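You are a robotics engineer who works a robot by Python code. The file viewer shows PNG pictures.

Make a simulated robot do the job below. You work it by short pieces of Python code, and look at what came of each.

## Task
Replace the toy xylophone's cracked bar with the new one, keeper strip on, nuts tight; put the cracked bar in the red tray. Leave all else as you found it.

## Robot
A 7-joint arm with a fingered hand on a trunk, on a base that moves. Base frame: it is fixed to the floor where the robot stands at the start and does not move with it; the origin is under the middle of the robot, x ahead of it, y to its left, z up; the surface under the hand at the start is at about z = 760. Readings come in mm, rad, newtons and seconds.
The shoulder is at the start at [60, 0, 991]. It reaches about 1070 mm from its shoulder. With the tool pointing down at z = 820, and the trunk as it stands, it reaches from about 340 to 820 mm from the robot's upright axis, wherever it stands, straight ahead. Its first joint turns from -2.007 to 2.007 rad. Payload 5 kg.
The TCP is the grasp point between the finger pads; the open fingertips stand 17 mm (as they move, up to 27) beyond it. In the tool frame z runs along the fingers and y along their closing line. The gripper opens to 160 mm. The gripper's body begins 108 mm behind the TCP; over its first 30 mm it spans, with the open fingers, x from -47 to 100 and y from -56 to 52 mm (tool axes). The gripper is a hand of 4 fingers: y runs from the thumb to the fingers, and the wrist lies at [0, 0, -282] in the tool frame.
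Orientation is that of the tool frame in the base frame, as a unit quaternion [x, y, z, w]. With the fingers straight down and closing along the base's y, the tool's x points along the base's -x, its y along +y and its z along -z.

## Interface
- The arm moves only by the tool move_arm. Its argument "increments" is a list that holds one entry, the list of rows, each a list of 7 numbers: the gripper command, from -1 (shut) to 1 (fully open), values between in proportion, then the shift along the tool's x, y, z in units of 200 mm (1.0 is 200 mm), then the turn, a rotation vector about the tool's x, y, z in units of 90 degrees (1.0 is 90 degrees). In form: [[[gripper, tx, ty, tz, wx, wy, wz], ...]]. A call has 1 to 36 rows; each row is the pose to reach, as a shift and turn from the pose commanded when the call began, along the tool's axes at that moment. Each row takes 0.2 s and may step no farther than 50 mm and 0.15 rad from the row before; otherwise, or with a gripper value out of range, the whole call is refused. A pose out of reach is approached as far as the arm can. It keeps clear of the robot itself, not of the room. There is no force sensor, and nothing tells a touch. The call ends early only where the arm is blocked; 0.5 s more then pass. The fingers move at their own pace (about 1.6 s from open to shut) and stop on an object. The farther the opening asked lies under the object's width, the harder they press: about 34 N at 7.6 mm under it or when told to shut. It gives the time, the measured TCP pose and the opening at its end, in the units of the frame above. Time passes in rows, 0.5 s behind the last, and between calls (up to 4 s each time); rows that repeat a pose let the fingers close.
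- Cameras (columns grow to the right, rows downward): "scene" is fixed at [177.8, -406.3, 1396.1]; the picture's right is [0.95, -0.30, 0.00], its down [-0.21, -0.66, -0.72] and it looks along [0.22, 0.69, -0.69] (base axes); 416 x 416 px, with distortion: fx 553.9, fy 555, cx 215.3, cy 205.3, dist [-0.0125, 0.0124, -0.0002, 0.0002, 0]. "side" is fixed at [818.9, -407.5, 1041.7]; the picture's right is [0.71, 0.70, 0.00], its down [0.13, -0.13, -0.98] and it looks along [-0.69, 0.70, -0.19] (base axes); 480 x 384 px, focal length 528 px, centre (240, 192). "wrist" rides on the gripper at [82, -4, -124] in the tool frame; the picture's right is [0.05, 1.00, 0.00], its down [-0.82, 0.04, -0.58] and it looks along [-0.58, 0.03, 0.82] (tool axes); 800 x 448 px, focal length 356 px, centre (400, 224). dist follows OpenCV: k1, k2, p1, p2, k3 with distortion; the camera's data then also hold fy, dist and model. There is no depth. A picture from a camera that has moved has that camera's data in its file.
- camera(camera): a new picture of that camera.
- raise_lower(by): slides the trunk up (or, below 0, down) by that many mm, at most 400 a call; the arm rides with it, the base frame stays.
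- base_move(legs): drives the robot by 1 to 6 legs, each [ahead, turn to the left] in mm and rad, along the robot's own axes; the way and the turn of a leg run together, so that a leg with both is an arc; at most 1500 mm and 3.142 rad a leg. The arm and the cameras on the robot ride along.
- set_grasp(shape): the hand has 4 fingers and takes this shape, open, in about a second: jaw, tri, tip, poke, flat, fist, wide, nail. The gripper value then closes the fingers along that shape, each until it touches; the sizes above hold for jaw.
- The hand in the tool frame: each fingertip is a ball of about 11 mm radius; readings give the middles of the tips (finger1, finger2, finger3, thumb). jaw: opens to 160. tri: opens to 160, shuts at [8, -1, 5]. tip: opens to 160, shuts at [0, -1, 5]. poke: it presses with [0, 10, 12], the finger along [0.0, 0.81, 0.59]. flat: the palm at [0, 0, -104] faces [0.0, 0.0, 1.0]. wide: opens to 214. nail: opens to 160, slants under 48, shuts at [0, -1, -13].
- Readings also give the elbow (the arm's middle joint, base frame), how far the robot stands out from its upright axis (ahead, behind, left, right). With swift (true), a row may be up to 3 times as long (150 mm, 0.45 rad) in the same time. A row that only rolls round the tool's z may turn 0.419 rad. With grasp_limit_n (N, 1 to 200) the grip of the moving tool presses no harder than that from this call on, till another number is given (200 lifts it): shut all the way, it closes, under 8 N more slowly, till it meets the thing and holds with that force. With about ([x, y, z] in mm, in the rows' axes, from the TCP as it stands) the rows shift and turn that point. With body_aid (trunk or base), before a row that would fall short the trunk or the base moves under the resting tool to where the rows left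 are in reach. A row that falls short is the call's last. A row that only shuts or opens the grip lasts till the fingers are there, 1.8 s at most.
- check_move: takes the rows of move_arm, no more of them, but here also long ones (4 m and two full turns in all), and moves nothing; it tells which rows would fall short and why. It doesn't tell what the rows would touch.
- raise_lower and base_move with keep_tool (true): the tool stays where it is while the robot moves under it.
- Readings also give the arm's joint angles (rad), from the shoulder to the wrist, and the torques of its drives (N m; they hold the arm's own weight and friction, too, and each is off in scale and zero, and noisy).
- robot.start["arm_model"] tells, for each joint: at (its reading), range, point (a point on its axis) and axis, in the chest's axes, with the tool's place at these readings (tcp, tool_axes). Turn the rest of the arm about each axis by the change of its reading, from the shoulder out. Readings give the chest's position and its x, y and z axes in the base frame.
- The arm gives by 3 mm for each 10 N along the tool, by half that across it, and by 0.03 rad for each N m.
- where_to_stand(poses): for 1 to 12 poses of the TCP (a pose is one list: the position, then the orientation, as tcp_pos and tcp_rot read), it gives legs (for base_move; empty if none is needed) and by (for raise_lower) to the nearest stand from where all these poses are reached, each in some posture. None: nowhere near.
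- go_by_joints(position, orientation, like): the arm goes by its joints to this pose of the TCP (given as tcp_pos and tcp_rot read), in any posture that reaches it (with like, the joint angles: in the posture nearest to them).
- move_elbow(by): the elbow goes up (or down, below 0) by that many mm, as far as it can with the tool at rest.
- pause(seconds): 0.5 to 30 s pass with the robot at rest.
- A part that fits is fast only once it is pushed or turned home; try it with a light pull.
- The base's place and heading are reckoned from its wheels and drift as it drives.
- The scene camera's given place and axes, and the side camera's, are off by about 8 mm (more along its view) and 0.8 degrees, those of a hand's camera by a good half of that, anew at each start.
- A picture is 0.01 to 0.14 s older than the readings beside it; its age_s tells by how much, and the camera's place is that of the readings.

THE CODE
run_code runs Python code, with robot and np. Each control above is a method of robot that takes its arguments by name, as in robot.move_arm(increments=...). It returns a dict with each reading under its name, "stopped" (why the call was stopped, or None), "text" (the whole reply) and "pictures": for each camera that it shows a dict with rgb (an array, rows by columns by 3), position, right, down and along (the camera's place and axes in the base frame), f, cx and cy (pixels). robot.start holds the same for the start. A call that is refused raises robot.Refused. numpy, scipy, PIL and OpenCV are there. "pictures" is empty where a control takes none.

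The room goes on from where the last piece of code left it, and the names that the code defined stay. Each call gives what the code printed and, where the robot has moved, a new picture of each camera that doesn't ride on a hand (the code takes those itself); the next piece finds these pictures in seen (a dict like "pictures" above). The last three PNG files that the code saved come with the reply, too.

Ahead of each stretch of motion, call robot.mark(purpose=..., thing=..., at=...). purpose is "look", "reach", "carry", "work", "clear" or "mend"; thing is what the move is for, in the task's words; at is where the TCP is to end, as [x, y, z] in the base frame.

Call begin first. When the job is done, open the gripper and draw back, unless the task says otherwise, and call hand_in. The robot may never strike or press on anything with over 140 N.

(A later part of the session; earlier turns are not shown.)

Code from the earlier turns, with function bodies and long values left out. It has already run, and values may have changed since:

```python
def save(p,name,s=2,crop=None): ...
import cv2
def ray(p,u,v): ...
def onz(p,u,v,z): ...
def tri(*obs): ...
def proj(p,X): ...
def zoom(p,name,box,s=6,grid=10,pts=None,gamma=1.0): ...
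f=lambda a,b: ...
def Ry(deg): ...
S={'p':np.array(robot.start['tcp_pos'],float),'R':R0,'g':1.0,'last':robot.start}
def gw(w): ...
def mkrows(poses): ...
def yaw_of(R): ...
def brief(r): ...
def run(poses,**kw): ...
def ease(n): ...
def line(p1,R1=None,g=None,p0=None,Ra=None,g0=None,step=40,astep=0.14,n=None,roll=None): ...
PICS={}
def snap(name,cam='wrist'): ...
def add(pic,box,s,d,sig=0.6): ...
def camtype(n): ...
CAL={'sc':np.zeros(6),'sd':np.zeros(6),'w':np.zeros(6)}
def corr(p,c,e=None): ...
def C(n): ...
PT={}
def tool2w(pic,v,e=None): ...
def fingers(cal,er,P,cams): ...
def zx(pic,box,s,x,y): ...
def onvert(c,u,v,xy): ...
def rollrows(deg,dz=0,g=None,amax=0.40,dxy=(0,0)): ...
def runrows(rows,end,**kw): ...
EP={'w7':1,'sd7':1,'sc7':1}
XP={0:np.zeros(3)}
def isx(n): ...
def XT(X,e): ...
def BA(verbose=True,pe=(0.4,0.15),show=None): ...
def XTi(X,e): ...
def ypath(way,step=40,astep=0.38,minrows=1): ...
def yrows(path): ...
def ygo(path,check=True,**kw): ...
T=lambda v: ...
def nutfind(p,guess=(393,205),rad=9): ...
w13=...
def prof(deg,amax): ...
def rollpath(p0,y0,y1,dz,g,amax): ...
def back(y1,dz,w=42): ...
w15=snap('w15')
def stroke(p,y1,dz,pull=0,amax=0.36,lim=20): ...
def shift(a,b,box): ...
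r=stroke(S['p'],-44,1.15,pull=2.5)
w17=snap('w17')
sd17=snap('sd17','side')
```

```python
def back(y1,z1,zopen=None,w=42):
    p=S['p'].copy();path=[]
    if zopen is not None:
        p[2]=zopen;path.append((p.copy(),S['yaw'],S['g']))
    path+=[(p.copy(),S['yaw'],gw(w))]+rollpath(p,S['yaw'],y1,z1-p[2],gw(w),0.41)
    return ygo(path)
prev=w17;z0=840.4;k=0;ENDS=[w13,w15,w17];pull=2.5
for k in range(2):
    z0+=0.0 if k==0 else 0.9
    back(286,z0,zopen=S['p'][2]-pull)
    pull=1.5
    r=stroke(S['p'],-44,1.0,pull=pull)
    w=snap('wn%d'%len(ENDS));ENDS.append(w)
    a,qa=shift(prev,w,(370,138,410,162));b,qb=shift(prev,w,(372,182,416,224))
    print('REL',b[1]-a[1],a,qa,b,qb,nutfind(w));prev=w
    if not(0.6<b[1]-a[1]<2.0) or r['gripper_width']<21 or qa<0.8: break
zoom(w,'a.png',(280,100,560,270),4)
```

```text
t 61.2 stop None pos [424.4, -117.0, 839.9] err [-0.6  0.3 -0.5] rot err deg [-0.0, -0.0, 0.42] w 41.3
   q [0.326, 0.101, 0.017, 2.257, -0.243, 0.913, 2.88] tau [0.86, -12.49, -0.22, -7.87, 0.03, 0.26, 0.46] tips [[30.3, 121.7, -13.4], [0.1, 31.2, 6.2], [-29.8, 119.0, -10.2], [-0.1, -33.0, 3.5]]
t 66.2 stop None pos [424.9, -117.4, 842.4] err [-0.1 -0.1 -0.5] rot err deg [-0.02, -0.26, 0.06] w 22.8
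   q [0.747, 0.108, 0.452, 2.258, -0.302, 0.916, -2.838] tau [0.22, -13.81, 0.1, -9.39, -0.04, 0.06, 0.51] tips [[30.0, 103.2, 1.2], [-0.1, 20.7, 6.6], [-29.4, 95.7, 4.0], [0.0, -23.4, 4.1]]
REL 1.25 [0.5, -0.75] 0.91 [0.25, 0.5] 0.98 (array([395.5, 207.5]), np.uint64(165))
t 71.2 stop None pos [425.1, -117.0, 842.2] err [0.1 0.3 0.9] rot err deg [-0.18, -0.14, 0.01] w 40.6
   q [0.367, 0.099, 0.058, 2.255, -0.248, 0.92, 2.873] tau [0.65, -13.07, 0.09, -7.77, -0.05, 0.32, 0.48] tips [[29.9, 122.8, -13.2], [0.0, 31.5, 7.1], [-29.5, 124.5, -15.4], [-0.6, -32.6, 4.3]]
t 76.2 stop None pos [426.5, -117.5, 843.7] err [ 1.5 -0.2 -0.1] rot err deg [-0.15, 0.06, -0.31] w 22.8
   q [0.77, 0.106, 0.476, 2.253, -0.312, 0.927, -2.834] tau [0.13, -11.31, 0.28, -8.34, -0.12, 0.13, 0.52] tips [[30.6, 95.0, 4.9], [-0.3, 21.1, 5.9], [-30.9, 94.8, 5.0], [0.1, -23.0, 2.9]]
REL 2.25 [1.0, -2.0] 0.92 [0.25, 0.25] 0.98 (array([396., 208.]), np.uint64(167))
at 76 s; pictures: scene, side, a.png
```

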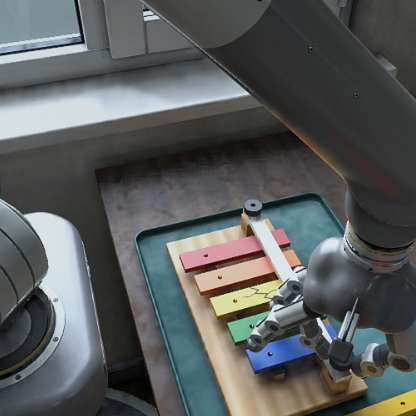

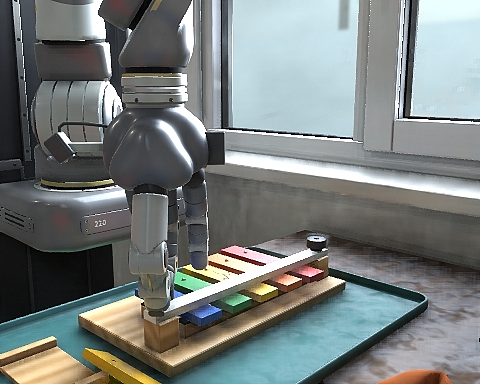

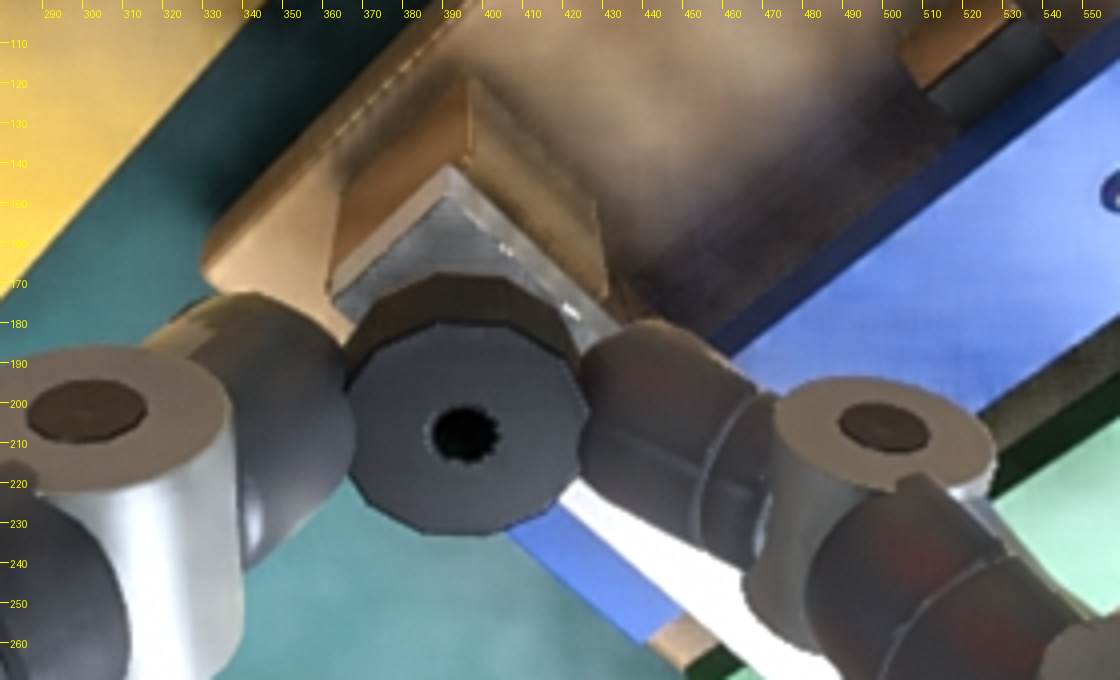

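```python
robot.mark(purpose='carry',thing='near nut',at=[510,-75,782])
r=ygo(ypath([(S['p']+[0,0,5],None,None,2)]))
w18=snap('w18');sd18=snap('sd18','side')
print('strip',shift(w,w18,(370,138,410,162)),'nut',shift(w,w18,(372,182,416,224)))
zoom(w18,'a.png',(280,100,560,270),4)
F=762.5
for n,(x,y) in dict(rim1=(0,178),rim2=(500,190),rim3=(1040,208),rim4=(1095,170),rim5=(1135,0)).items(): print(n,onz(*zx('w0',(0,0),2,x,y),773))
for n,(x,y) in dict(rimL1=(292,0),rimL2=(510,680),rimR=(1072,0),rimR2=(918,700)).items(): print(n,onz(*zx('w1',(0,0),2,x,y),773))
b1=(230,150)
print('railP +x -y top',tri(zx('w1',b1,5,717,547),zx('w2',(390,0),5,1012,488)))
print('railP -x -y top',tri(zx('w1',b1,5,675,546),zx('w2',(390,0),5,996,555)))
print('rest floor +x -y',tri(zx('w1',b1,5,738,523),zx('w2',(390,0),5,993,440)))
print('railM +x +y top',tri(zx('w1',b1,5,279,339),zx('w2',(390,0),5,536,1060),zx('sd0',(0,260),6,343,474)))
print('railM -x +y top',tri(zx('w1',b1,5,236,338),zx('w2',(390,0),5,536,1105),zx('sd0',(0,260),6,314,456)))
print('railM foot',tri(zx('w1',b1,5,290,321),zx('sd0',(0,260),6,341,517)))
```

```text
t 76.9 stop None pos [425.4, -117.4, 847.1] err [ 0.4 -0.1 -1.7] rot err deg [-0.02, -0.26, 0.06] w 22.8
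   q [0.77, 0.096, 0.476, 2.248, -0.309, 0.944, -2.841] tau [0.62, -11.3, 0.33, -8.03, -0.01, 0.25, 0.52] tips [[30.6, 95.0, 4.9], [-0.3, 21.1, 5.9], [-30.9, 94.8, 5.0], [0.1, -23.0, 2.9]]
strip ([0.0, -4.75], 0.85) nut ([0.0, 0.0], 1.0)
rim1 [ 567.9 -302.8  773. ]
rim2 [561.6 -67.5 773. ]
rim3 [557. 195. 773.]
rim4 [537.9 216.8 773. ]
rim5 [469.4 213.7 773. ]
rimL1 [245.4  23.8 773. ]
rimL2 [ 253.7 -412.3  773. ]
rimR [561.2  40.4 773. ]
rimR2 [ 567.1 -425.2  773. ]
railP +x -y top (array([ 431.4, -240.5,  777. ]), [0.1, 0.1])
railP -x -y top (array([ 420.9, -241.4,  776.1]), [0.0, 0.0])
rest floor +x -y (array([ 436.1, -240.2,  768. ]), [0.2, 0.2])
railM +x +y top (array([ 330.4, -182.6,  776.2]), [0.4, 0.8, 0.6])
railM -x +y top (array([ 320.6, -183.3,  776.2]), [0.4, 0.3, 0.5])
railM foot (array([ 330.8, -183.8,  768.2]), [0.6, 0.6])
at 77 s; pictures: scene, side, a.png
```

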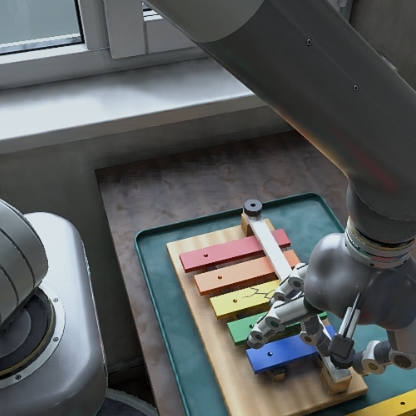

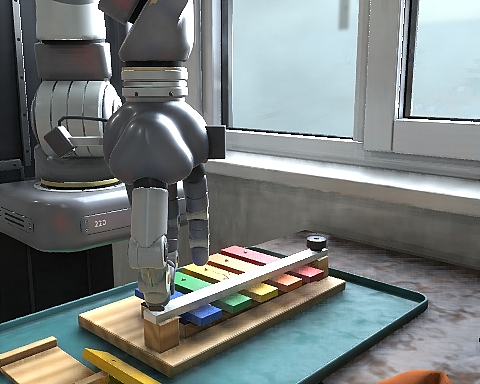

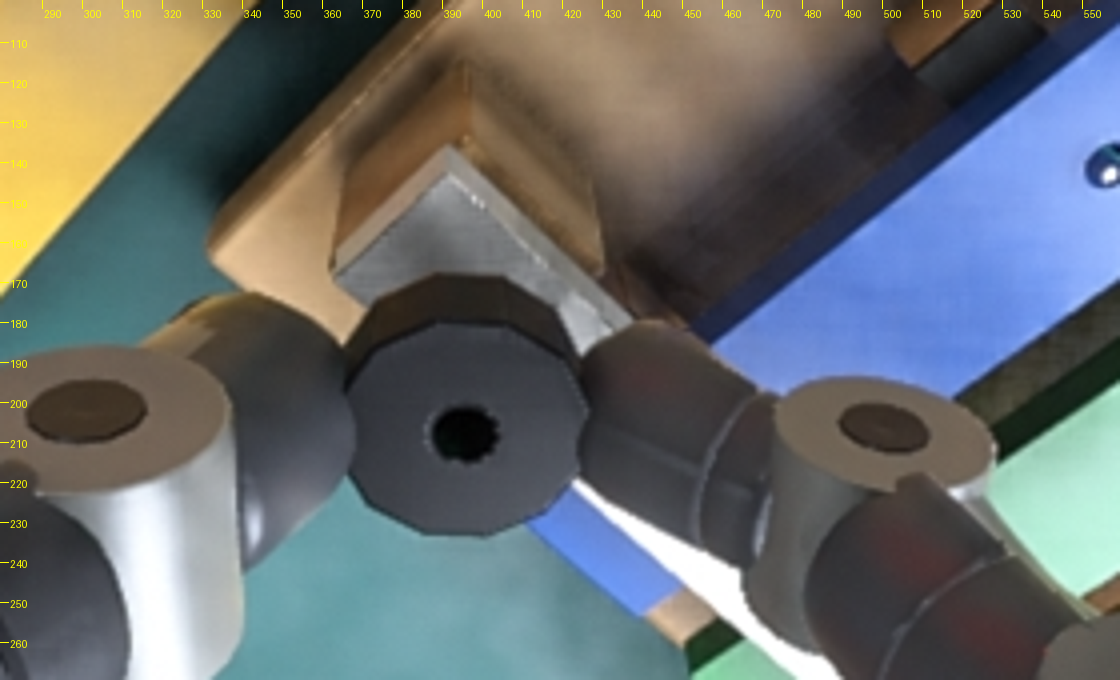

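```python
def flow(way,astep=0.14,rad=20,ramp=1.0):
    """way: (pos,yaw,g,step). rounded corners, eased ends; returns (pos,yaw,g) rows"""
    K=[np.r_[S['p'],S['yaw'],S['g']]];st=[]
    for w in way:
        k=K[-1].copy()
        if w[0] is not None:k[:3]=w[0]
        if w[1] is not None:k[3]=w[1]
        if w[2] is not None:k[4]=w[2]
        K.append(k);st.append(w[3] if len(w)>3 else 40)
    L=[max(np.linalg.norm((b-a)[:3]),1e-6) for a,b in zip(K,K[1:])]
    D=[];SS=[];cur=K[0]
    for i in range(len(L)):
        a,b=K[i],K[i+1]
        if i<len(L)-1:
            r_=min(rad,0.5*L[i],0.5*L[i+1]); e=b+(a-b)*r_/L[i]; f_=b+(K[i+2]-b)*r_/L[i+1]
        else: e=b
        for t in np.linspace(0,1,60)[:-1]: D.append(cur+(e-cur)*t);SS.append(st[i])
        if i<len(L)-1:
            for t in np.linspace(0,1,40)[:-1]: D.append((1-t)**2*e+2*t*(1-t)*b+t*t*f_);SS.append(st[i]*(1-t)+st[i+1]*t)
            cur=f_
    D.append(K[-1]);D=np.array(D);d=np.diff(D,axis=0)
    c=np.maximum(np.linalg.norm(d[:,:3],axis=1)/np.array(SS),np.abs(np.radians(d[:,3]))/astep)+1e-9
    T=np.r_[0,np.cumsum(c)];n=int(np.ceil(T[-1]+ramp))
    w=np.ones(n)
    if n>2 and ramp: w[0]=w[-1]=1-ramp/2
    tt=np.cumsum(w)/w.sum()*T[-1]
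    Q=np.array([np.interp(tt,T,D[:,j]) for j in range(5)]).T
    return [(q[:3],q[3],float(np.clip(q[4],-1,1))) for q in Q]
p=S['p'].copy()
path=flow([(p+[0,0,28],None,None,14),([506,-78,862],1,None,35),([506,-78,795],1,None,30),([506,-78,782.0],1,None,6)])
print(len(path))
r=ygo(path)
w19=snap('w19');sd19=snap('sd19','side')
zoom(w19,'a.png',(0,0,800,448),2,grid=50);zoom(sd19,'b.png',(170,270,370,384),7)
```

```text
12
t 79.5 stop None pos [506.6, -76.6, 782.8] err [0.6 1.4 0.8] rot err deg [-0.0, -0.11, -0.31] w 22.8
   q [0.555, 0.384, 0.438, 2.094, -0.463, 0.827, -1.731] tau [1.17, -15.72, 1.51, -6.03, 0.04, 0.2, 0.55] tips [[30.6, 95.0, 4.9], [-0.3, 21.1, 5.9], [-30.9, 94.8, 5.0], [0.1, -23.0, 2.9]]
at 80 s; pictures: scene, side, a.png, b.png
```

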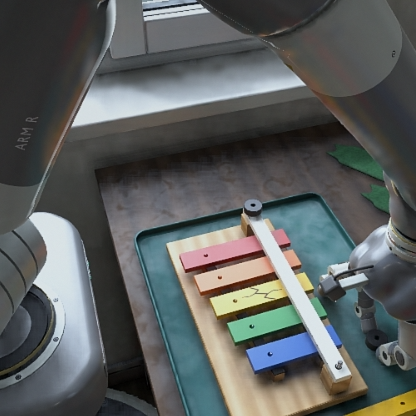

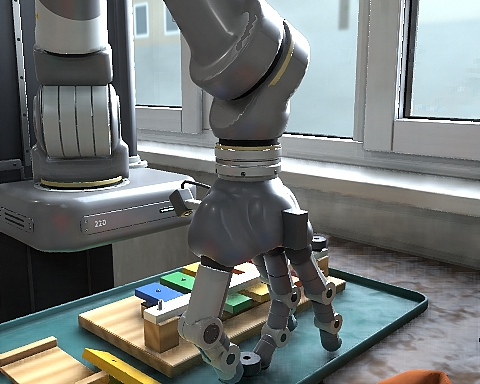

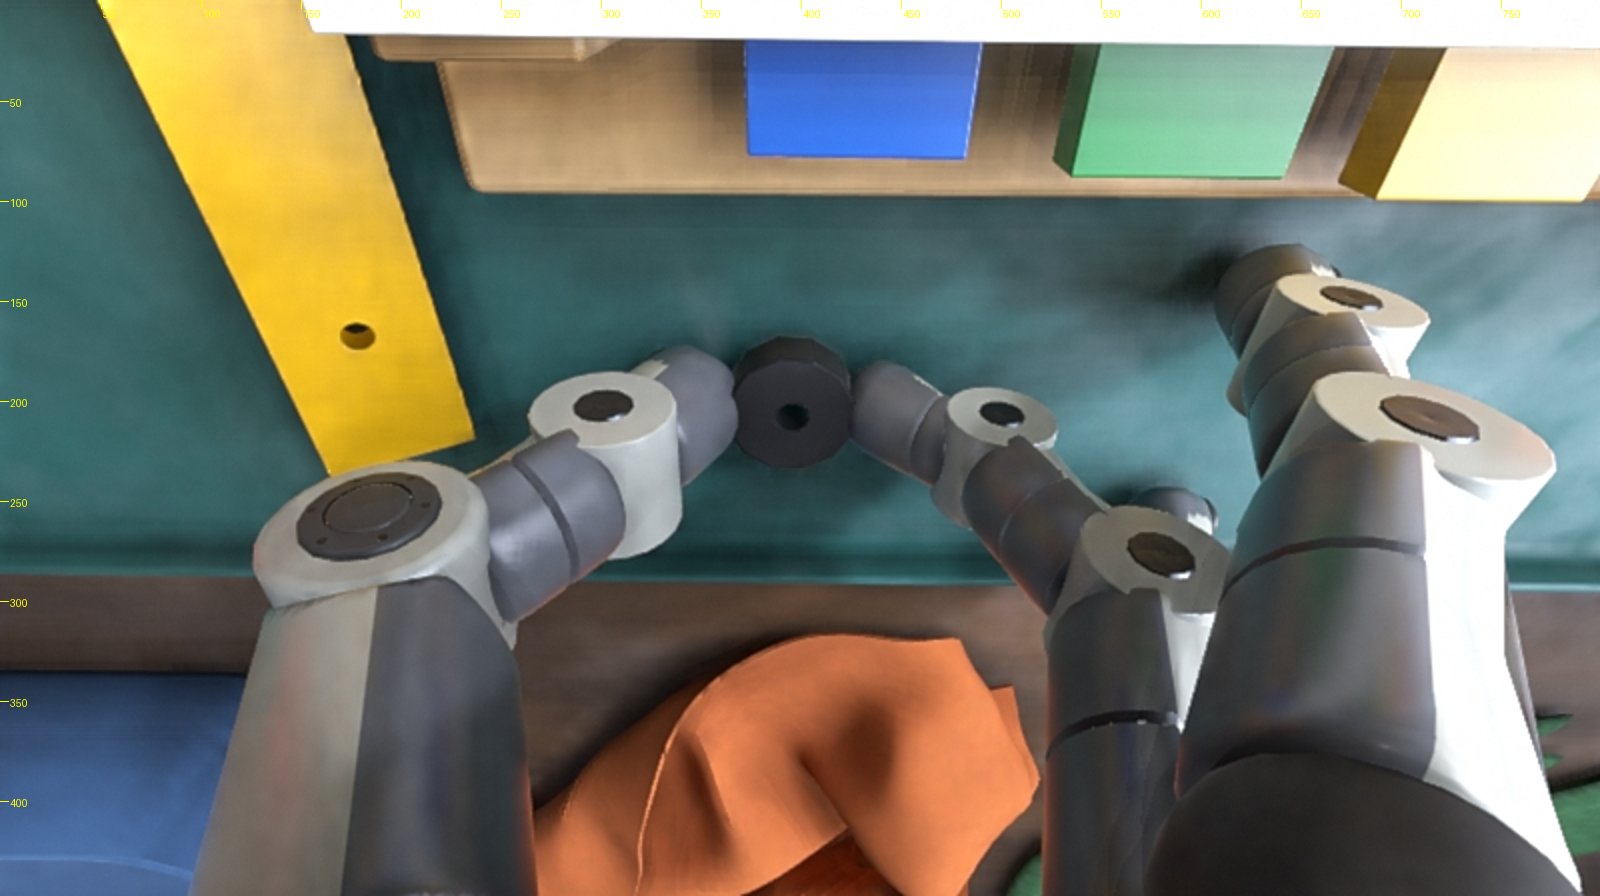

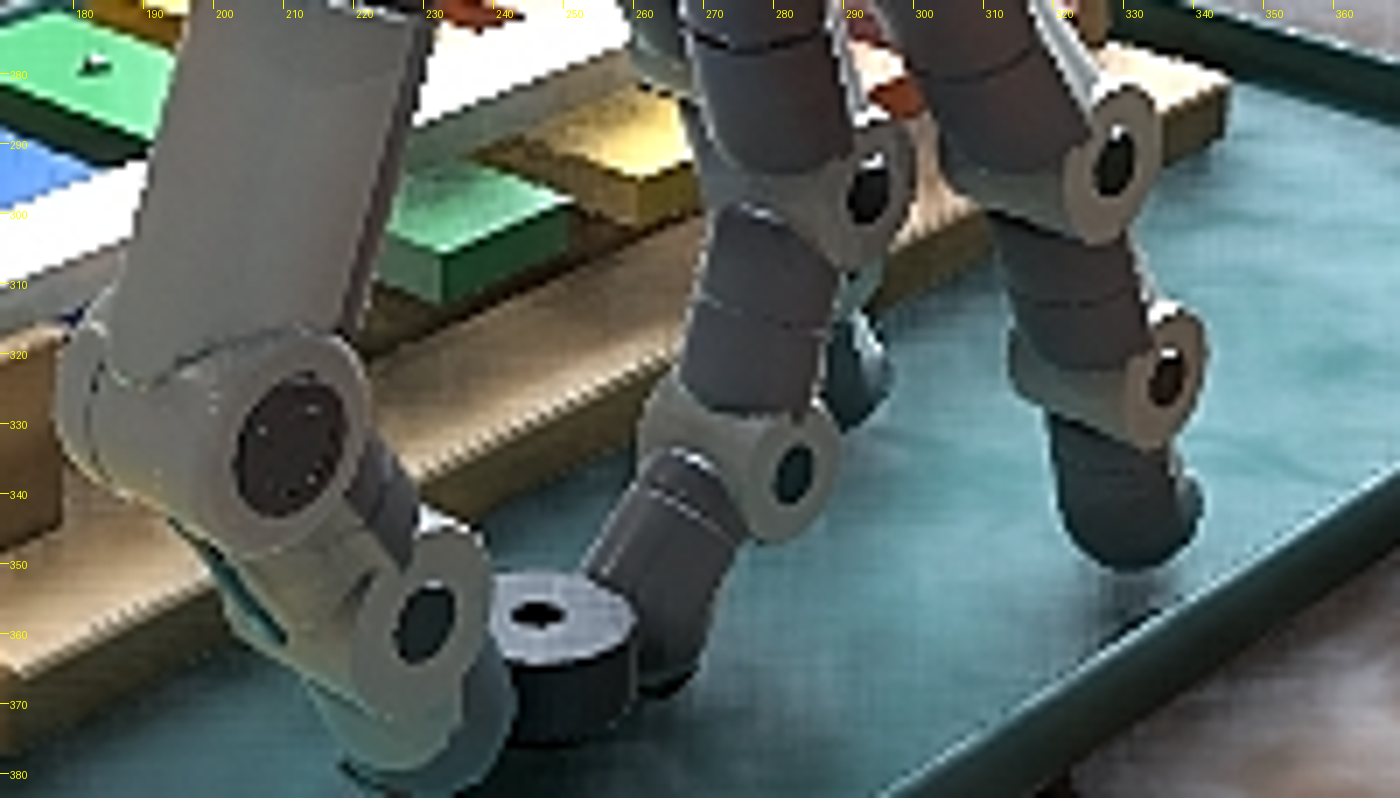

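```python
def yz(a,b):
    o1,d1=ray(*a);o2,d2=ray(*b)
    t=np.linalg.solve(np.c_[d1[1:],-d2[1:]],(o2-o1)[1:]);return o1+t[0]*d1,o2+t[1]*d2
print('sill',yz(zx('sc0',(0,0),3,700,292),zx('sd0',(0,0),3,1400,592)),yz(zx('sc0',(0,0),3,100,402),zx('sd0',(0,0),3,700,508)))
NF=XT(PT['nutF'],2);print(NF)
robot.mark(purpose='clear',thing='near nut',at=[506,-78,860])
p=S['p']-[0,0,0.8]
r=ygo([(p,S['yaw'],-1.0),(p,S['yaw'],gw(42))])
w20=snap('w20')
robot.mark(purpose='reach',thing='far nut',at=[NF[0],NF[1],840])
path=flow([([506,-78,875],1,None,40),([NF[0],NF[1],885],235,gw(46),50),([NF[0],NF[1],862],247,None,30)],astep=0.36,rad=30)
print(len(path))
r=ygo(path,swift=True)
w21=snap('w21')
zoom(w20,'a.png',(280,100,560,270),4);zoom(w21,'b.png',(0,0,800,448),2,grid=50,pts=[proj(C('w21'),XT(v,2) if isx(k) else v) for k,v in PT.items()])
```

```text
sill (array([460.4, 374.5, 875.2]), array([527. , 374.5, 875.2])) (array([123.4, 390.8, 858.9]), array([ 13. , 390.8, 858.9]))
[416.9 151.9 834.4]
t 81.2 stop None pos [506.6, -77.7, 780.8] err [ 0.6  0.3 -0.4] rot err deg [0.23, -0.12, -0.2] w 42.1
   q [0.553, 0.384, 0.436, 2.094, -0.466, 0.824, -1.726] tau [-0.29, -15.74, 2.12, -5.91, 0.18, 0.14, 0.54] tips [[29.7, 121.9, -12.5], [-0.2, 26.2, 4.5], [-29.5, 121.2, -11.5], [0.8, -32.9, 2.9]]
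15
t 84.9 stop None pos [417.9, 153.4, 861.1] err [ 1.   1.5 -0.9] rot err deg [-0.19, 0.13, -0.0] w 45.6
   q [-0.031, 0.08, 0.386, 2.22, -0.309, 0.995, 2.92] tau [0.57, -11.64, 0.42, -8.26, 0.03, 0.12, 0.49] tips [[30.3, 124.8, -14.6], [0.0, 33.8, 6.0], [-29.2, 124.9, -15.3], [0.0, -35.9, 4.2]]
at 85 s; pictures: scene, side, a.png, b.png
```

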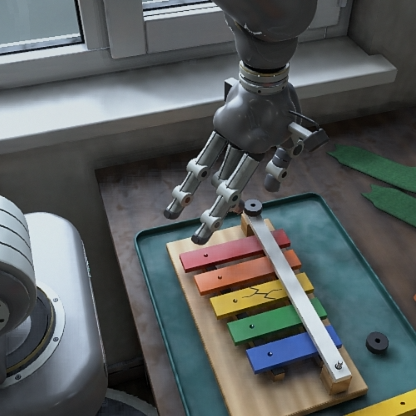

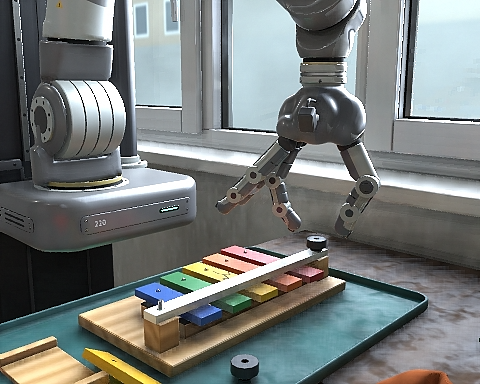

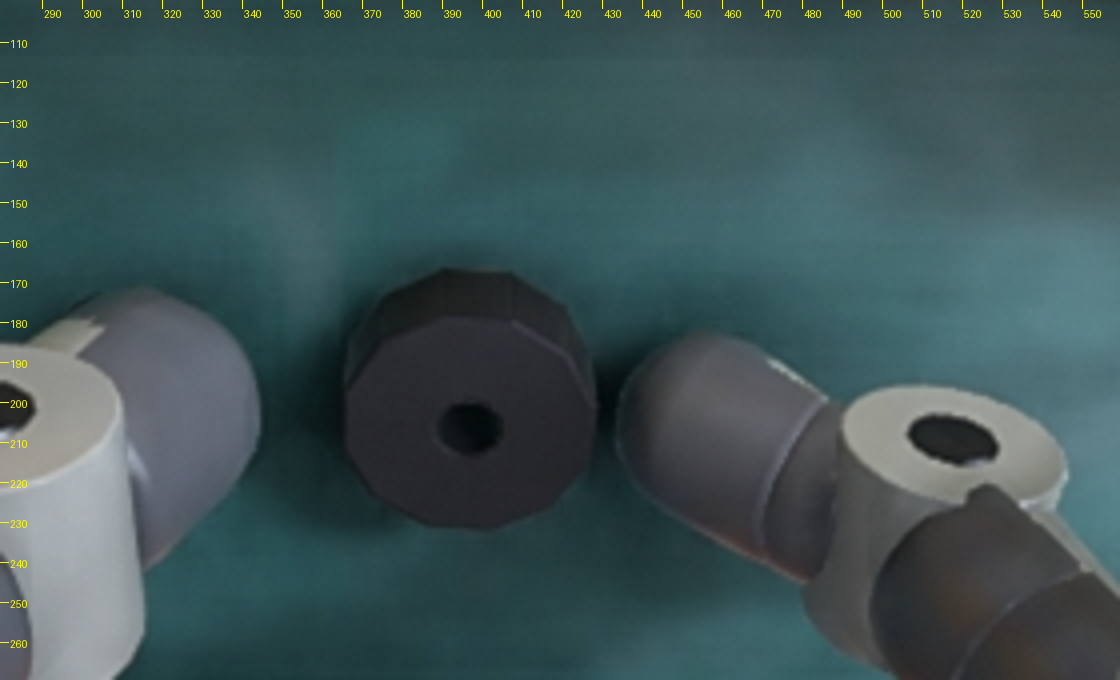

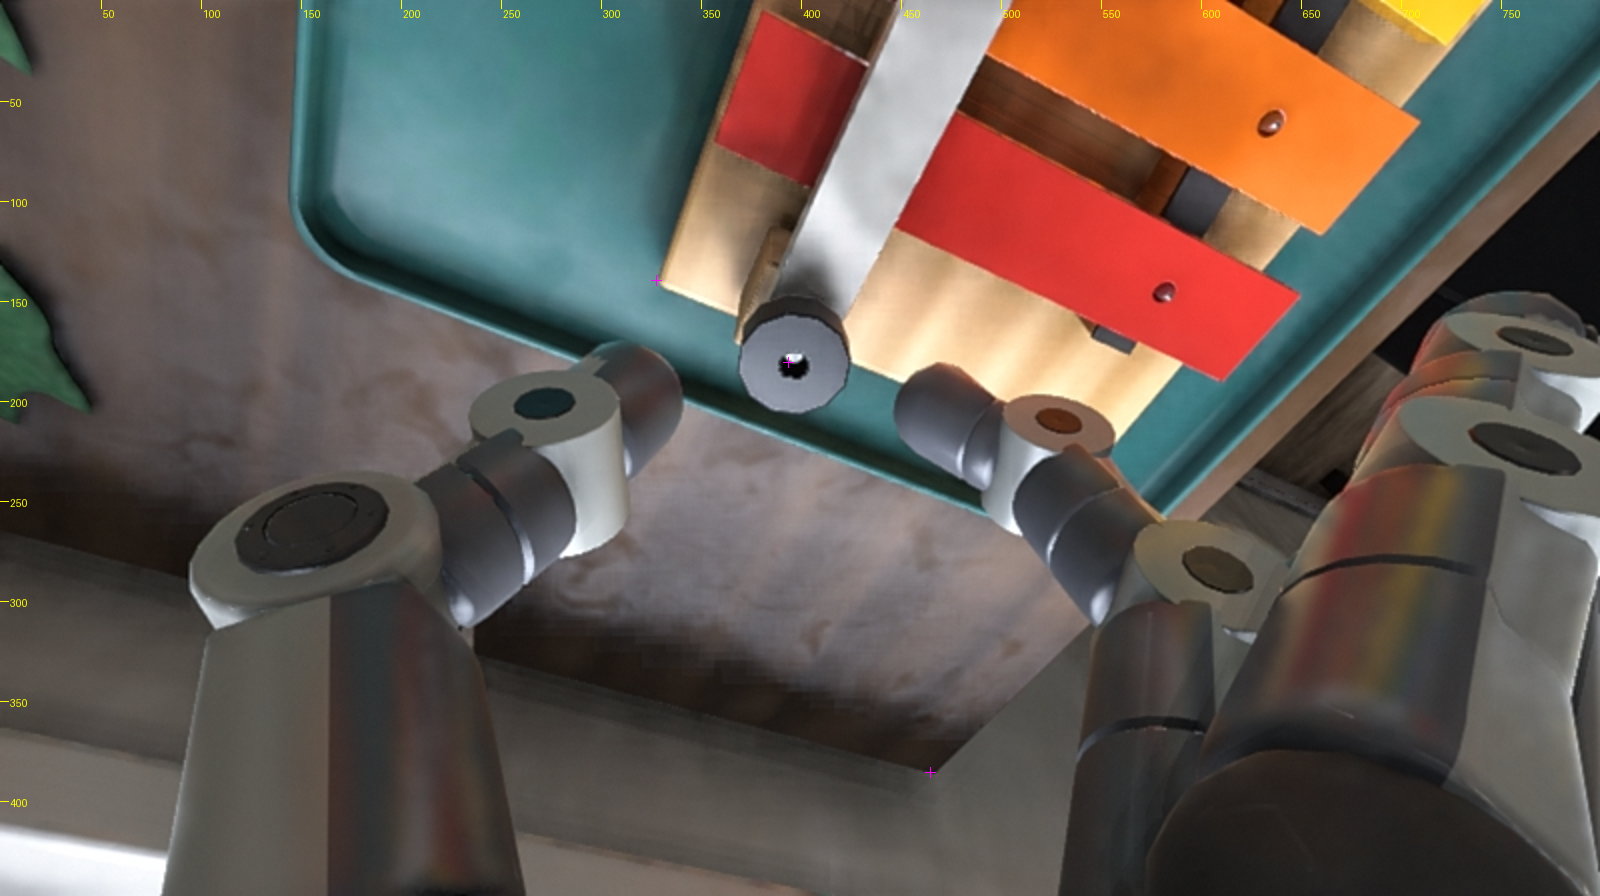

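```python
PICS['sd21']=seen['side'];PICS['sc21']=seen['scene']
zoom(w21,'a.png',(320,110,480,230),8);zoom(PICS['sd21'],'b.png',(135,280,195,335),16);zoom(w21,'c.png',(440,0,760,200),4.5)
```

```text
at 85 s; pictures: a.png, b.png, c.png
```

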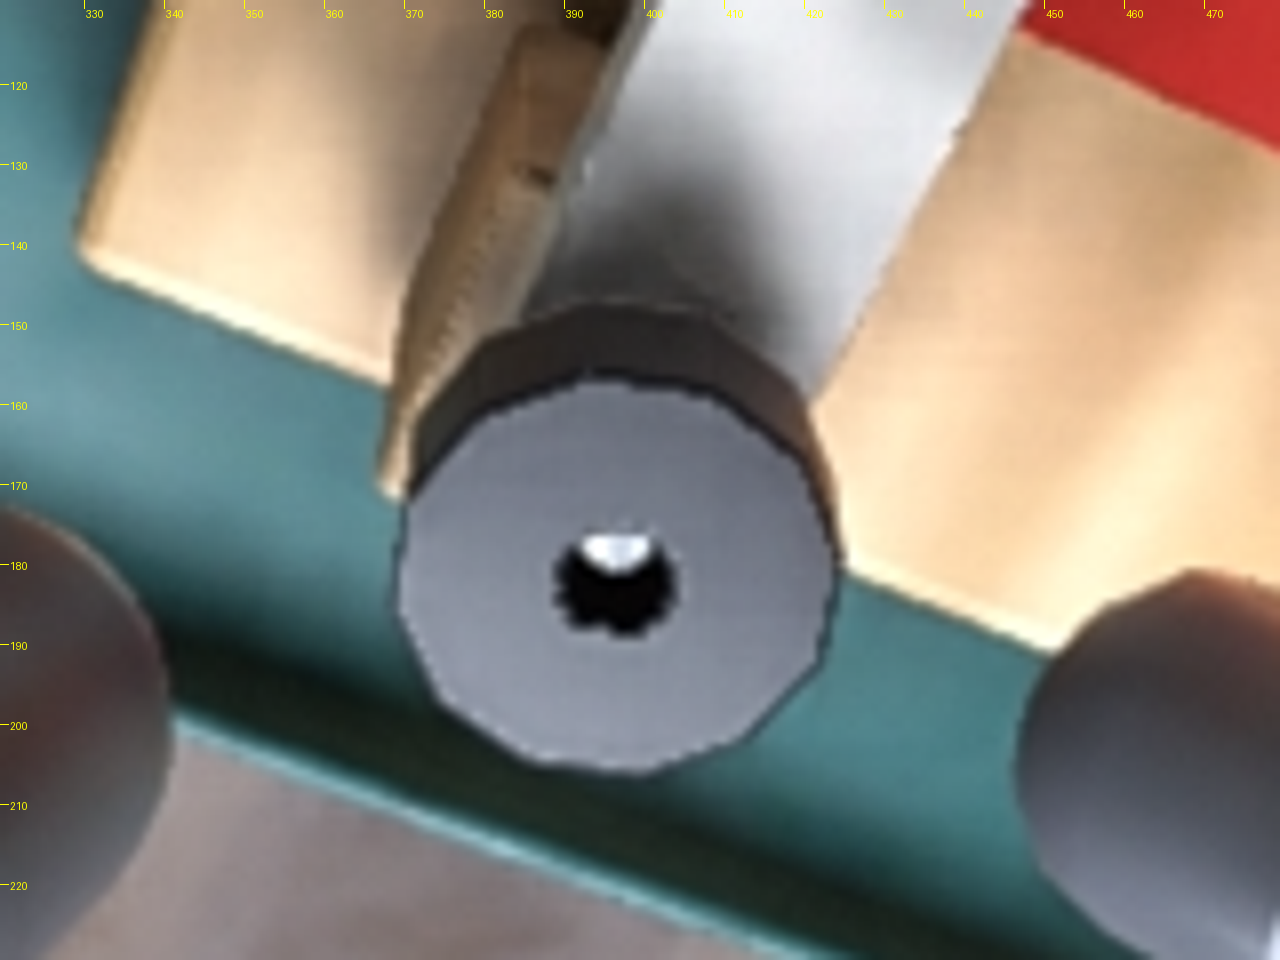

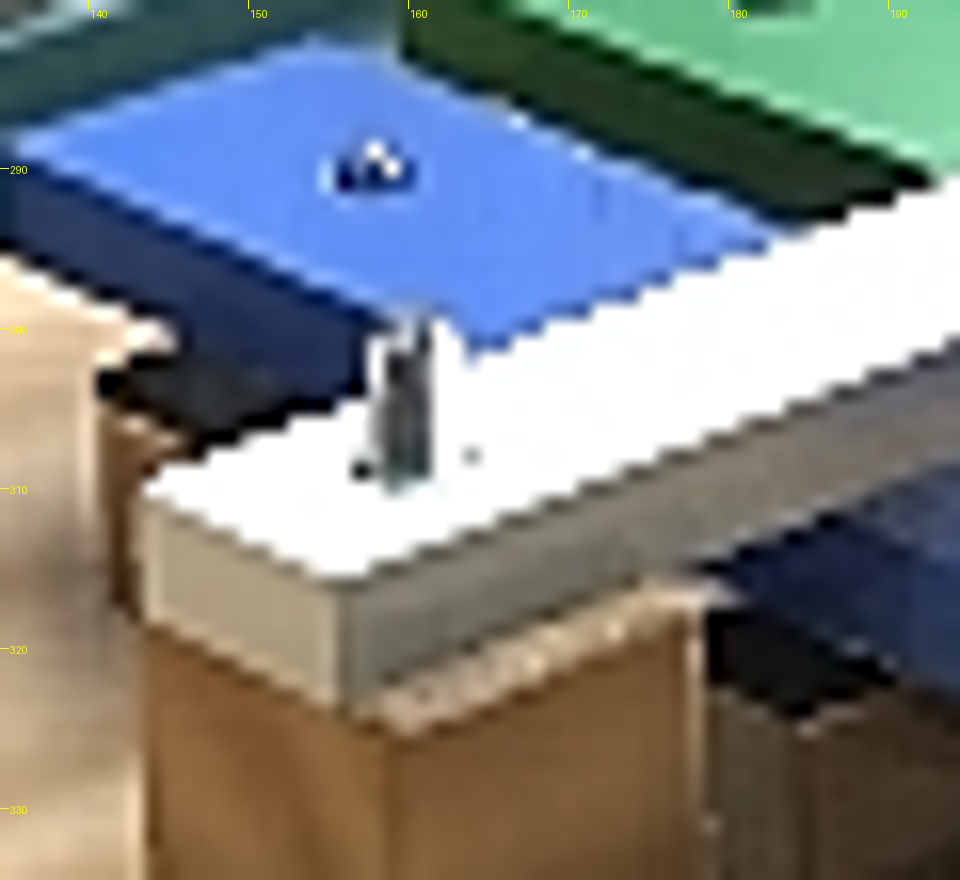

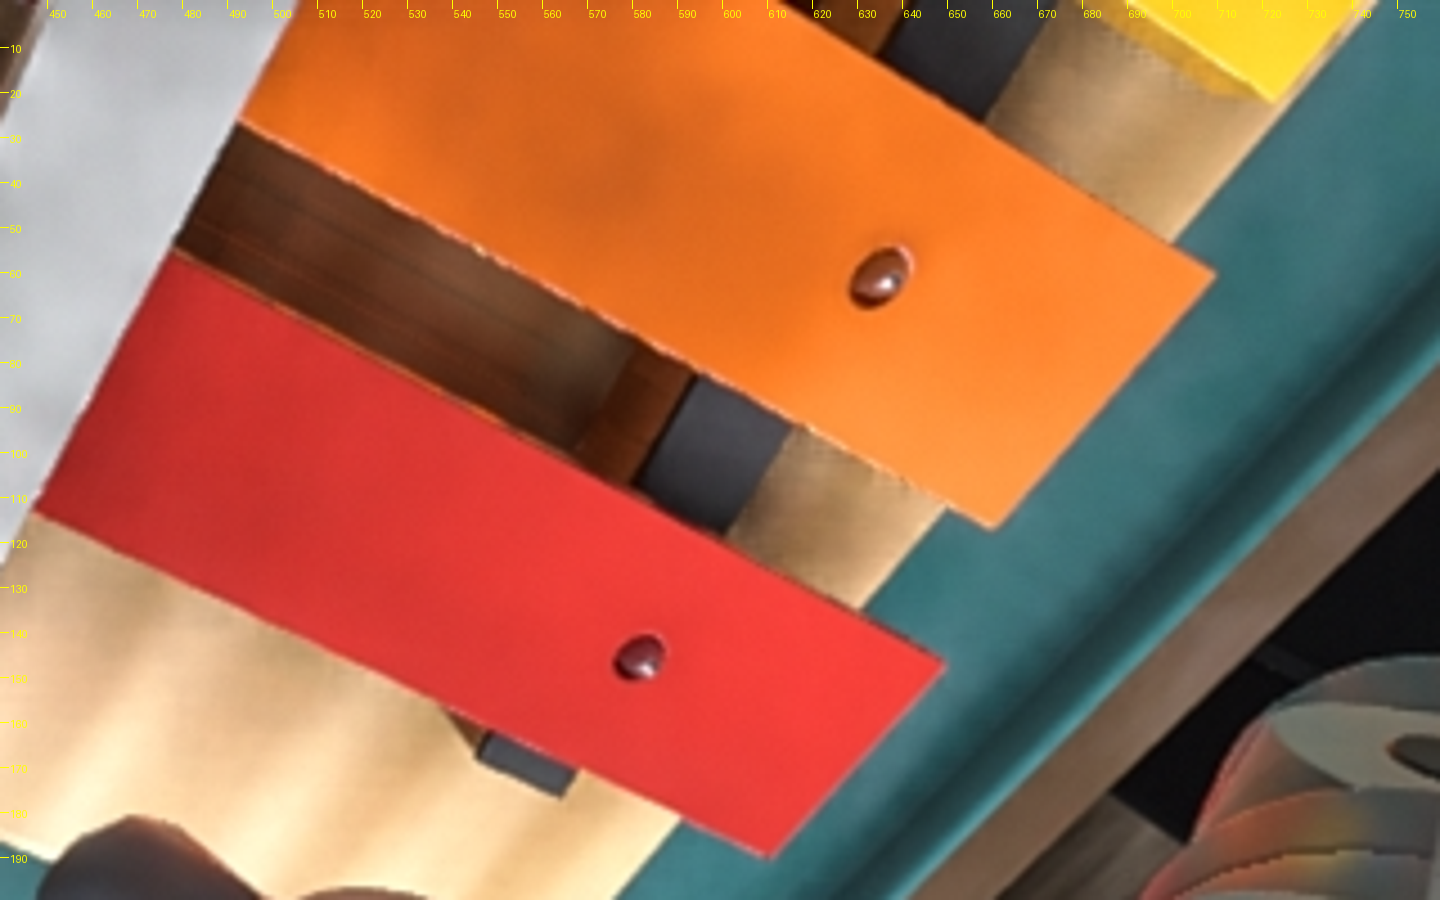

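```python
def totool(pic,X): p=PICS[pic]; return p['rot'].inv().apply(np.array(X)-p['tcp'])
def poly(pic,box,s,V,z):
    Q=np.array([onz(*zx(pic,box,s,*v),z) for v in V]);c=Q.mean(0)
    a=np.arctan2(*(Q-c)[:,1::-1].T);ang=np.degrees(np.angle(np.exp(12j*a).mean()))/12%30
    return c,np.linalg.norm(Q-c,axis=1).mean(),ang
V=[(597,377),(714,396),(802,466),(843,566),(818,667),(747,742),(645,776),(530,763),(440,703),(397,608),(409,503),(484,416)]
c,rad,ang=poly('w21',(320,110),8,V,834.3);print(c,rad,ang,totool('w21',c),'flat yaw',(90-ang-15)%30+240)
```

```text
[415.1 152.3 834.3] 13.622743018909297 1.5281251091762396 [-0.1  2.9 26.8] flat yaw 253.47187489082376
at 85 s; pictures: none, as the robot has not moved
```

```python
for n,p in PICS.items():
    if camtype(n)=='w':
        t=p['rot'].inv().apply(p['position']-p['tcp']);M=p['rot'].inv().apply(np.array([p['right'],p['down'],p['along']]))
        tc=p['cR'].inv().apply(p['position']-p['cp'])
        print(n,np.round(t,2).tolist(),np.round(M[2],4).tolist(),np.round(M[0],4).tolist(),'cmd',np.round(tc,1).tolist())
```

```text
w0 [82.0, -3.3, -123.6] [-0.5761, 0.03, 0.8168] [0.0523, 0.9987, 0.0002] cmd [82.0, -3.3, -123.6]
w1 [81.66, -3.72, -123.08] [-0.5777, 0.0262, 0.8158] [0.0492, 0.9987, 0.0029] cmd [81.8, -5.2, -123.4]
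w2 [81.77, -4.81, -122.36] [-0.5743, 0.0286, 0.8181] [0.0485, 0.9988, -0.0009] cmd [81.2, -4.5, -121.7]
w3 [80.79, -4.75, -123.94] [-0.5763, 0.0277, 0.8168] [0.0516, 0.9987, 0.0024] cmd [81.1, -4.3, -124.2]
w4 [81.51, -4.12, -123.71] [-0.5773, 0.0284, 0.8161] [0.0515, 0.9987, 0.0018] cmd [81.4, -3.6, -122.3]
w5 [83.33, -3.84, -124.16] [-0.5773, 0.03, 0.816] [0.0504, 0.9986, -0.0011] cmd [83.2, -3.8, -123.0]
w6 [83.33, -3.84, -124.16] [-0.5773, 0.03, 0.816] [0.0504, 0.9986, -0.0011] cmd [83.2, -3.8, -123.0]
w7 [80.59, -2.18, -123.3] [-0.5758, 0.0262, 0.8171] [0.0496, 0.9987, 0.0028] cmd [81.3, -2.3, -123.2]
w8 [81.9, -3.82, -122.83] [-0.5775, 0.0311, 0.8158] [0.0509, 0.9986, -0.002] cmd [81.5, -3.9, -121.5]
w9 [79.54, -5.06, -123.2] [-0.5766, 0.0311, 0.8164] [0.0524, 0.9986, -0.001] cmd [81.3, -4.5, -123.0]
w10 [80.72, -3.83, -124.4] [-0.5756, 0.0308, 0.8171] [0.0523, 0.9986, -0.0008] cmd [80.1, -3.6, -124.1]
w11 [81.45, -4.32, -122.31] [-0.5767, 0.032, 0.8164] [0.0548, 0.9984, -0.0004] cmd [81.5, -3.0, -121.7]
w12 [82.54, -5.07, -124.19] [-0.5774, 0.0326, 0.8158] [0.0544, 0.9985, -0.0015] cmd [81.6, -4.1, -123.9]
w13 [80.77, -3.62, -123.92] [-0.5749, 0.0312, 0.8177] [0.0521, 0.9986, -0.0015] cmd [81.3, -3.7, -122.7]
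w14 [82.43, -4.33, -123.85] [-0.5787, 0.0288, 0.8151] [0.051, 0.9987, 0.0009] cmd [80.8, -4.7, -123.2]
w15 [82.37, -3.9, -122.47] [-0.5774, 0.0311, 0.8159] [0.0518, 0.9987, -0.0012] cmd [82.0, -3.9, -121.4]
w16 [81.78, -4.59, -123.45] [-0.5778, 0.0307, 0.8156] [0.0516, 0.9987, -0.001] cmd [81.2, -4.6, -123.5]
w17 [80.67, -3.2, -123.51] [-0.5754, 0.033, 0.8172] [0.0512, 0.9987, -0.0044] cmd [81.5, -3.2, -121.5]
wn3 [80.72, -3.44, -121.86] [-0.5768, 0.0328, 0.8162] [0.0547, 0.9985, -0.0015] cmd [81.4, -3.4, -121.0]
wn4 [80.99, -3.21, -121.22] [-0.5765, 0.028, 0.8166] [0.0507, 0.9987, 0.0016] cmd [79.9, -5.1, -121.2]
w18 [80.0, -3.7, -125.36] [-0.5715, 0.0288, 0.8201] [0.0499, 0.9987, -0.0004] cmd [80.3, -4.0, -123.3]
w19 [80.61, -4.37, -122.56] [-0.5755, 0.0287, 0.8174] [0.0495, 0.9988, -0.0002] cmd [80.3, -3.4, -123.2]
w20 [82.0, -4.05, -125.05] [-0.5779, 0.0317, 0.8156] [0.0532, 0.9987, -0.001] cmd [81.7, -3.5, -124.5]
w21 [82.86, -2.45, -123.53] [-0.5769, 0.0289, 0.8163] [0.0494, 0.9988, -0.0005] cmd [81.6, -4.4, -122.8]
at 85 s; pictures: none, as the robot has not moved
```

```python
WN=[n for n in PICS if camtype(n)=='w']
tm=np.mean([PICS[n]['rot'].inv().apply(PICS[n]['position']-PICS[n]['tcp']) for n in WN],0)
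Mm=np.mean([PICS[n]['rot'].inv().apply(np.array([PICS[n]['right'],PICS[n]['down'],PICS[n]['along']])) for n in WN],0)
NOM=dict(position=tm,right=Mm[0],down=Mm[1],along=Mm[2],f=355.5,cx=400.,cy=224.)
def CT(): return corr(NOM,CAL['w'])
print(tm,proj(CT(),[0,0,3.5]),proj(CT(),[0,0,27]))
q=onz(CT(),396.7,181.4,861.3-834.3);print(q)
NF=S['p']+S['R'].apply(q);print(NF)
NF=0.75*NF+0.25*np.array([415.1,152.3,834.3])
r=ygo(ypath([([NF[0],NF[1],839.4],248,gw(38),3),(None,None,-1,1)]),grasp_limit_n=22)
w22=snap('w22')
robot.mark(purpose='work',thing='far nut',at=[NF[0],NF[1],845])
r=ygo(ypath([(None,222,None,3)]))
w23=snap('w23');print(nutfind(w22),nutfind(w23))
zoom(w22,'a.png',(250,110,550,290),4);zoom(w23,'b.png',(250,110,550,290),4)
```

```text
[  81.5   -3.9 -123.4] [393.4 206.4] [393.7 180.1]
[-0.6  1.5 27. ]
[415.3 151.9 835. ]
t 87.2 stop None pos [415.3, 151.3, 838.0] err [ 0.  -0.7 -1.4] rot err deg [-0.06, -0.09, 0.08] w 23.0
   q [-0.038, 0.119, 0.379, 2.248, -0.3, 0.916, 2.976] tau [0.39, -12.46, 0.48, -8.01, -0.07, 0.48, 0.49] tips [[30.0, 110.6, -3.7], [0.0, 20.9, 5.9], [-30.1, 110.3, -3.1], [-0.2, -23.1, 3.4]]
t 88.5 stop None pos [415.6, 151.5, 838.1] err [ 0.3 -0.5 -1.3] rot err deg [0.04, 0.11, 0.2] w 22.6
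   q [-0.012, 0.119, 0.41, 2.25, -0.309, 0.913, 2.532] tau [0.24, -12.47, 0.81, -8.6, 0.04, 0.14, 0.48] tips [[29.4, 97.2, 4.7], [0.0, 20.9, 5.9], [-30.0, 95.3, 4.2], [-0.2, -23.1, 3.4]]
(array([393.5, 208. ]), np.uint64(146)) (array([393.5, 208. ]), np.uint64(156))
at 89 s; pictures: scene, side, a.png, b.png
```

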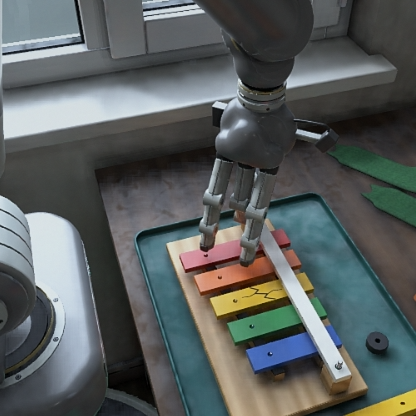

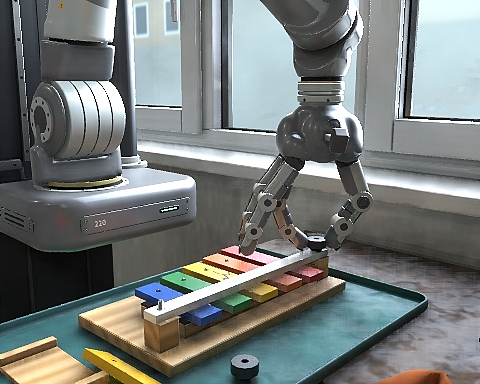

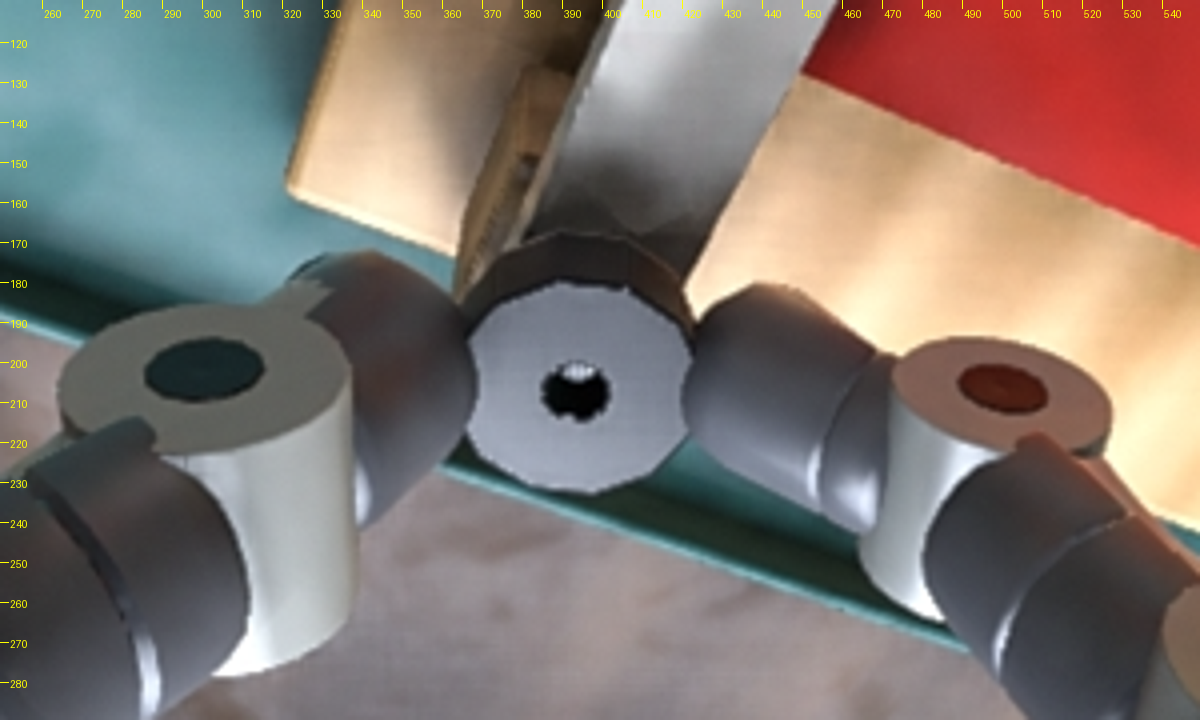

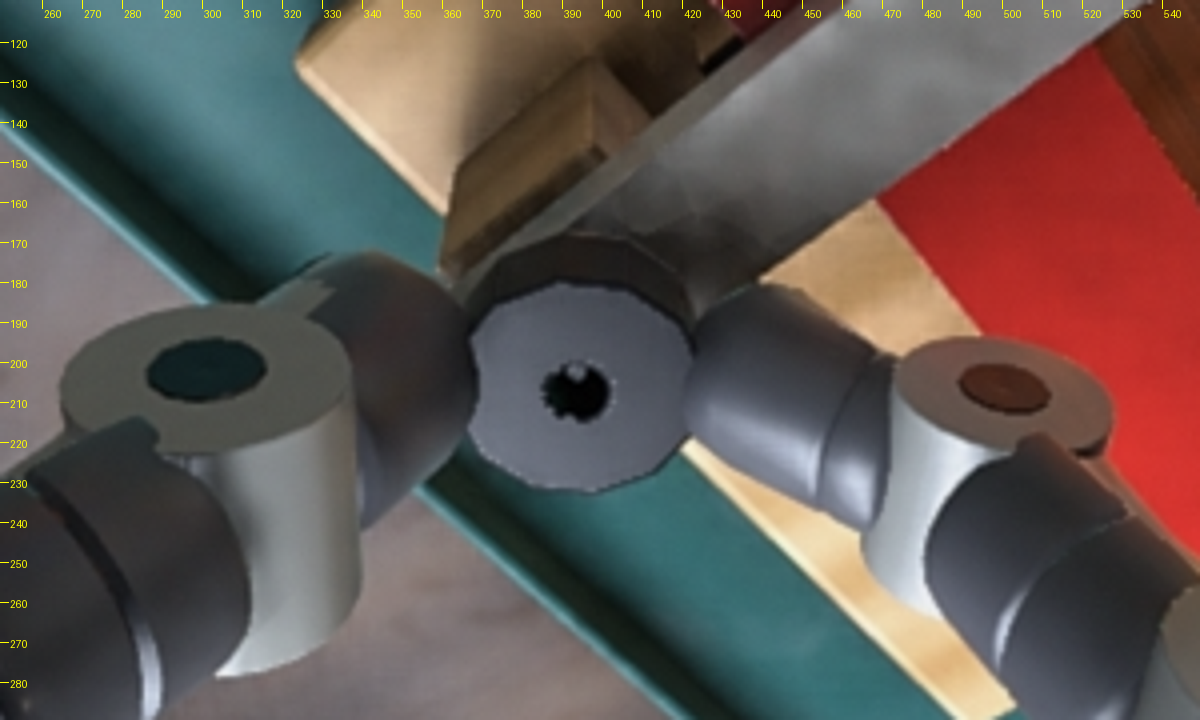

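```python
PICS['sd23']=seen['side'];c=C('sd23')
T=lambda v:S['p']+S['R'].apply(v)
zoom(c,'a.png',(275,205,365,275),16,pts=[T([0,y,z]) for y in (-23,21) for z in (5,17)]+[[NF[0],NF[1],834.4],T([14,-35.6,-16.5]),T([12,37,-10])])
p=PICS['sd11'];T=lambda v:p['cp']+p['cR'].apply(v)
zoom(C('sd11'),'b.png',(105,260,215,335),12,pts=[T([0,y,z]) for y in (-23,21) for z in (5,17)]+[[425,-117.3,834.9],T([14,-35.6,-16.5]),T([12,37,-10])])
```

```text
at 89 s; pictures: a.png, b.png
```

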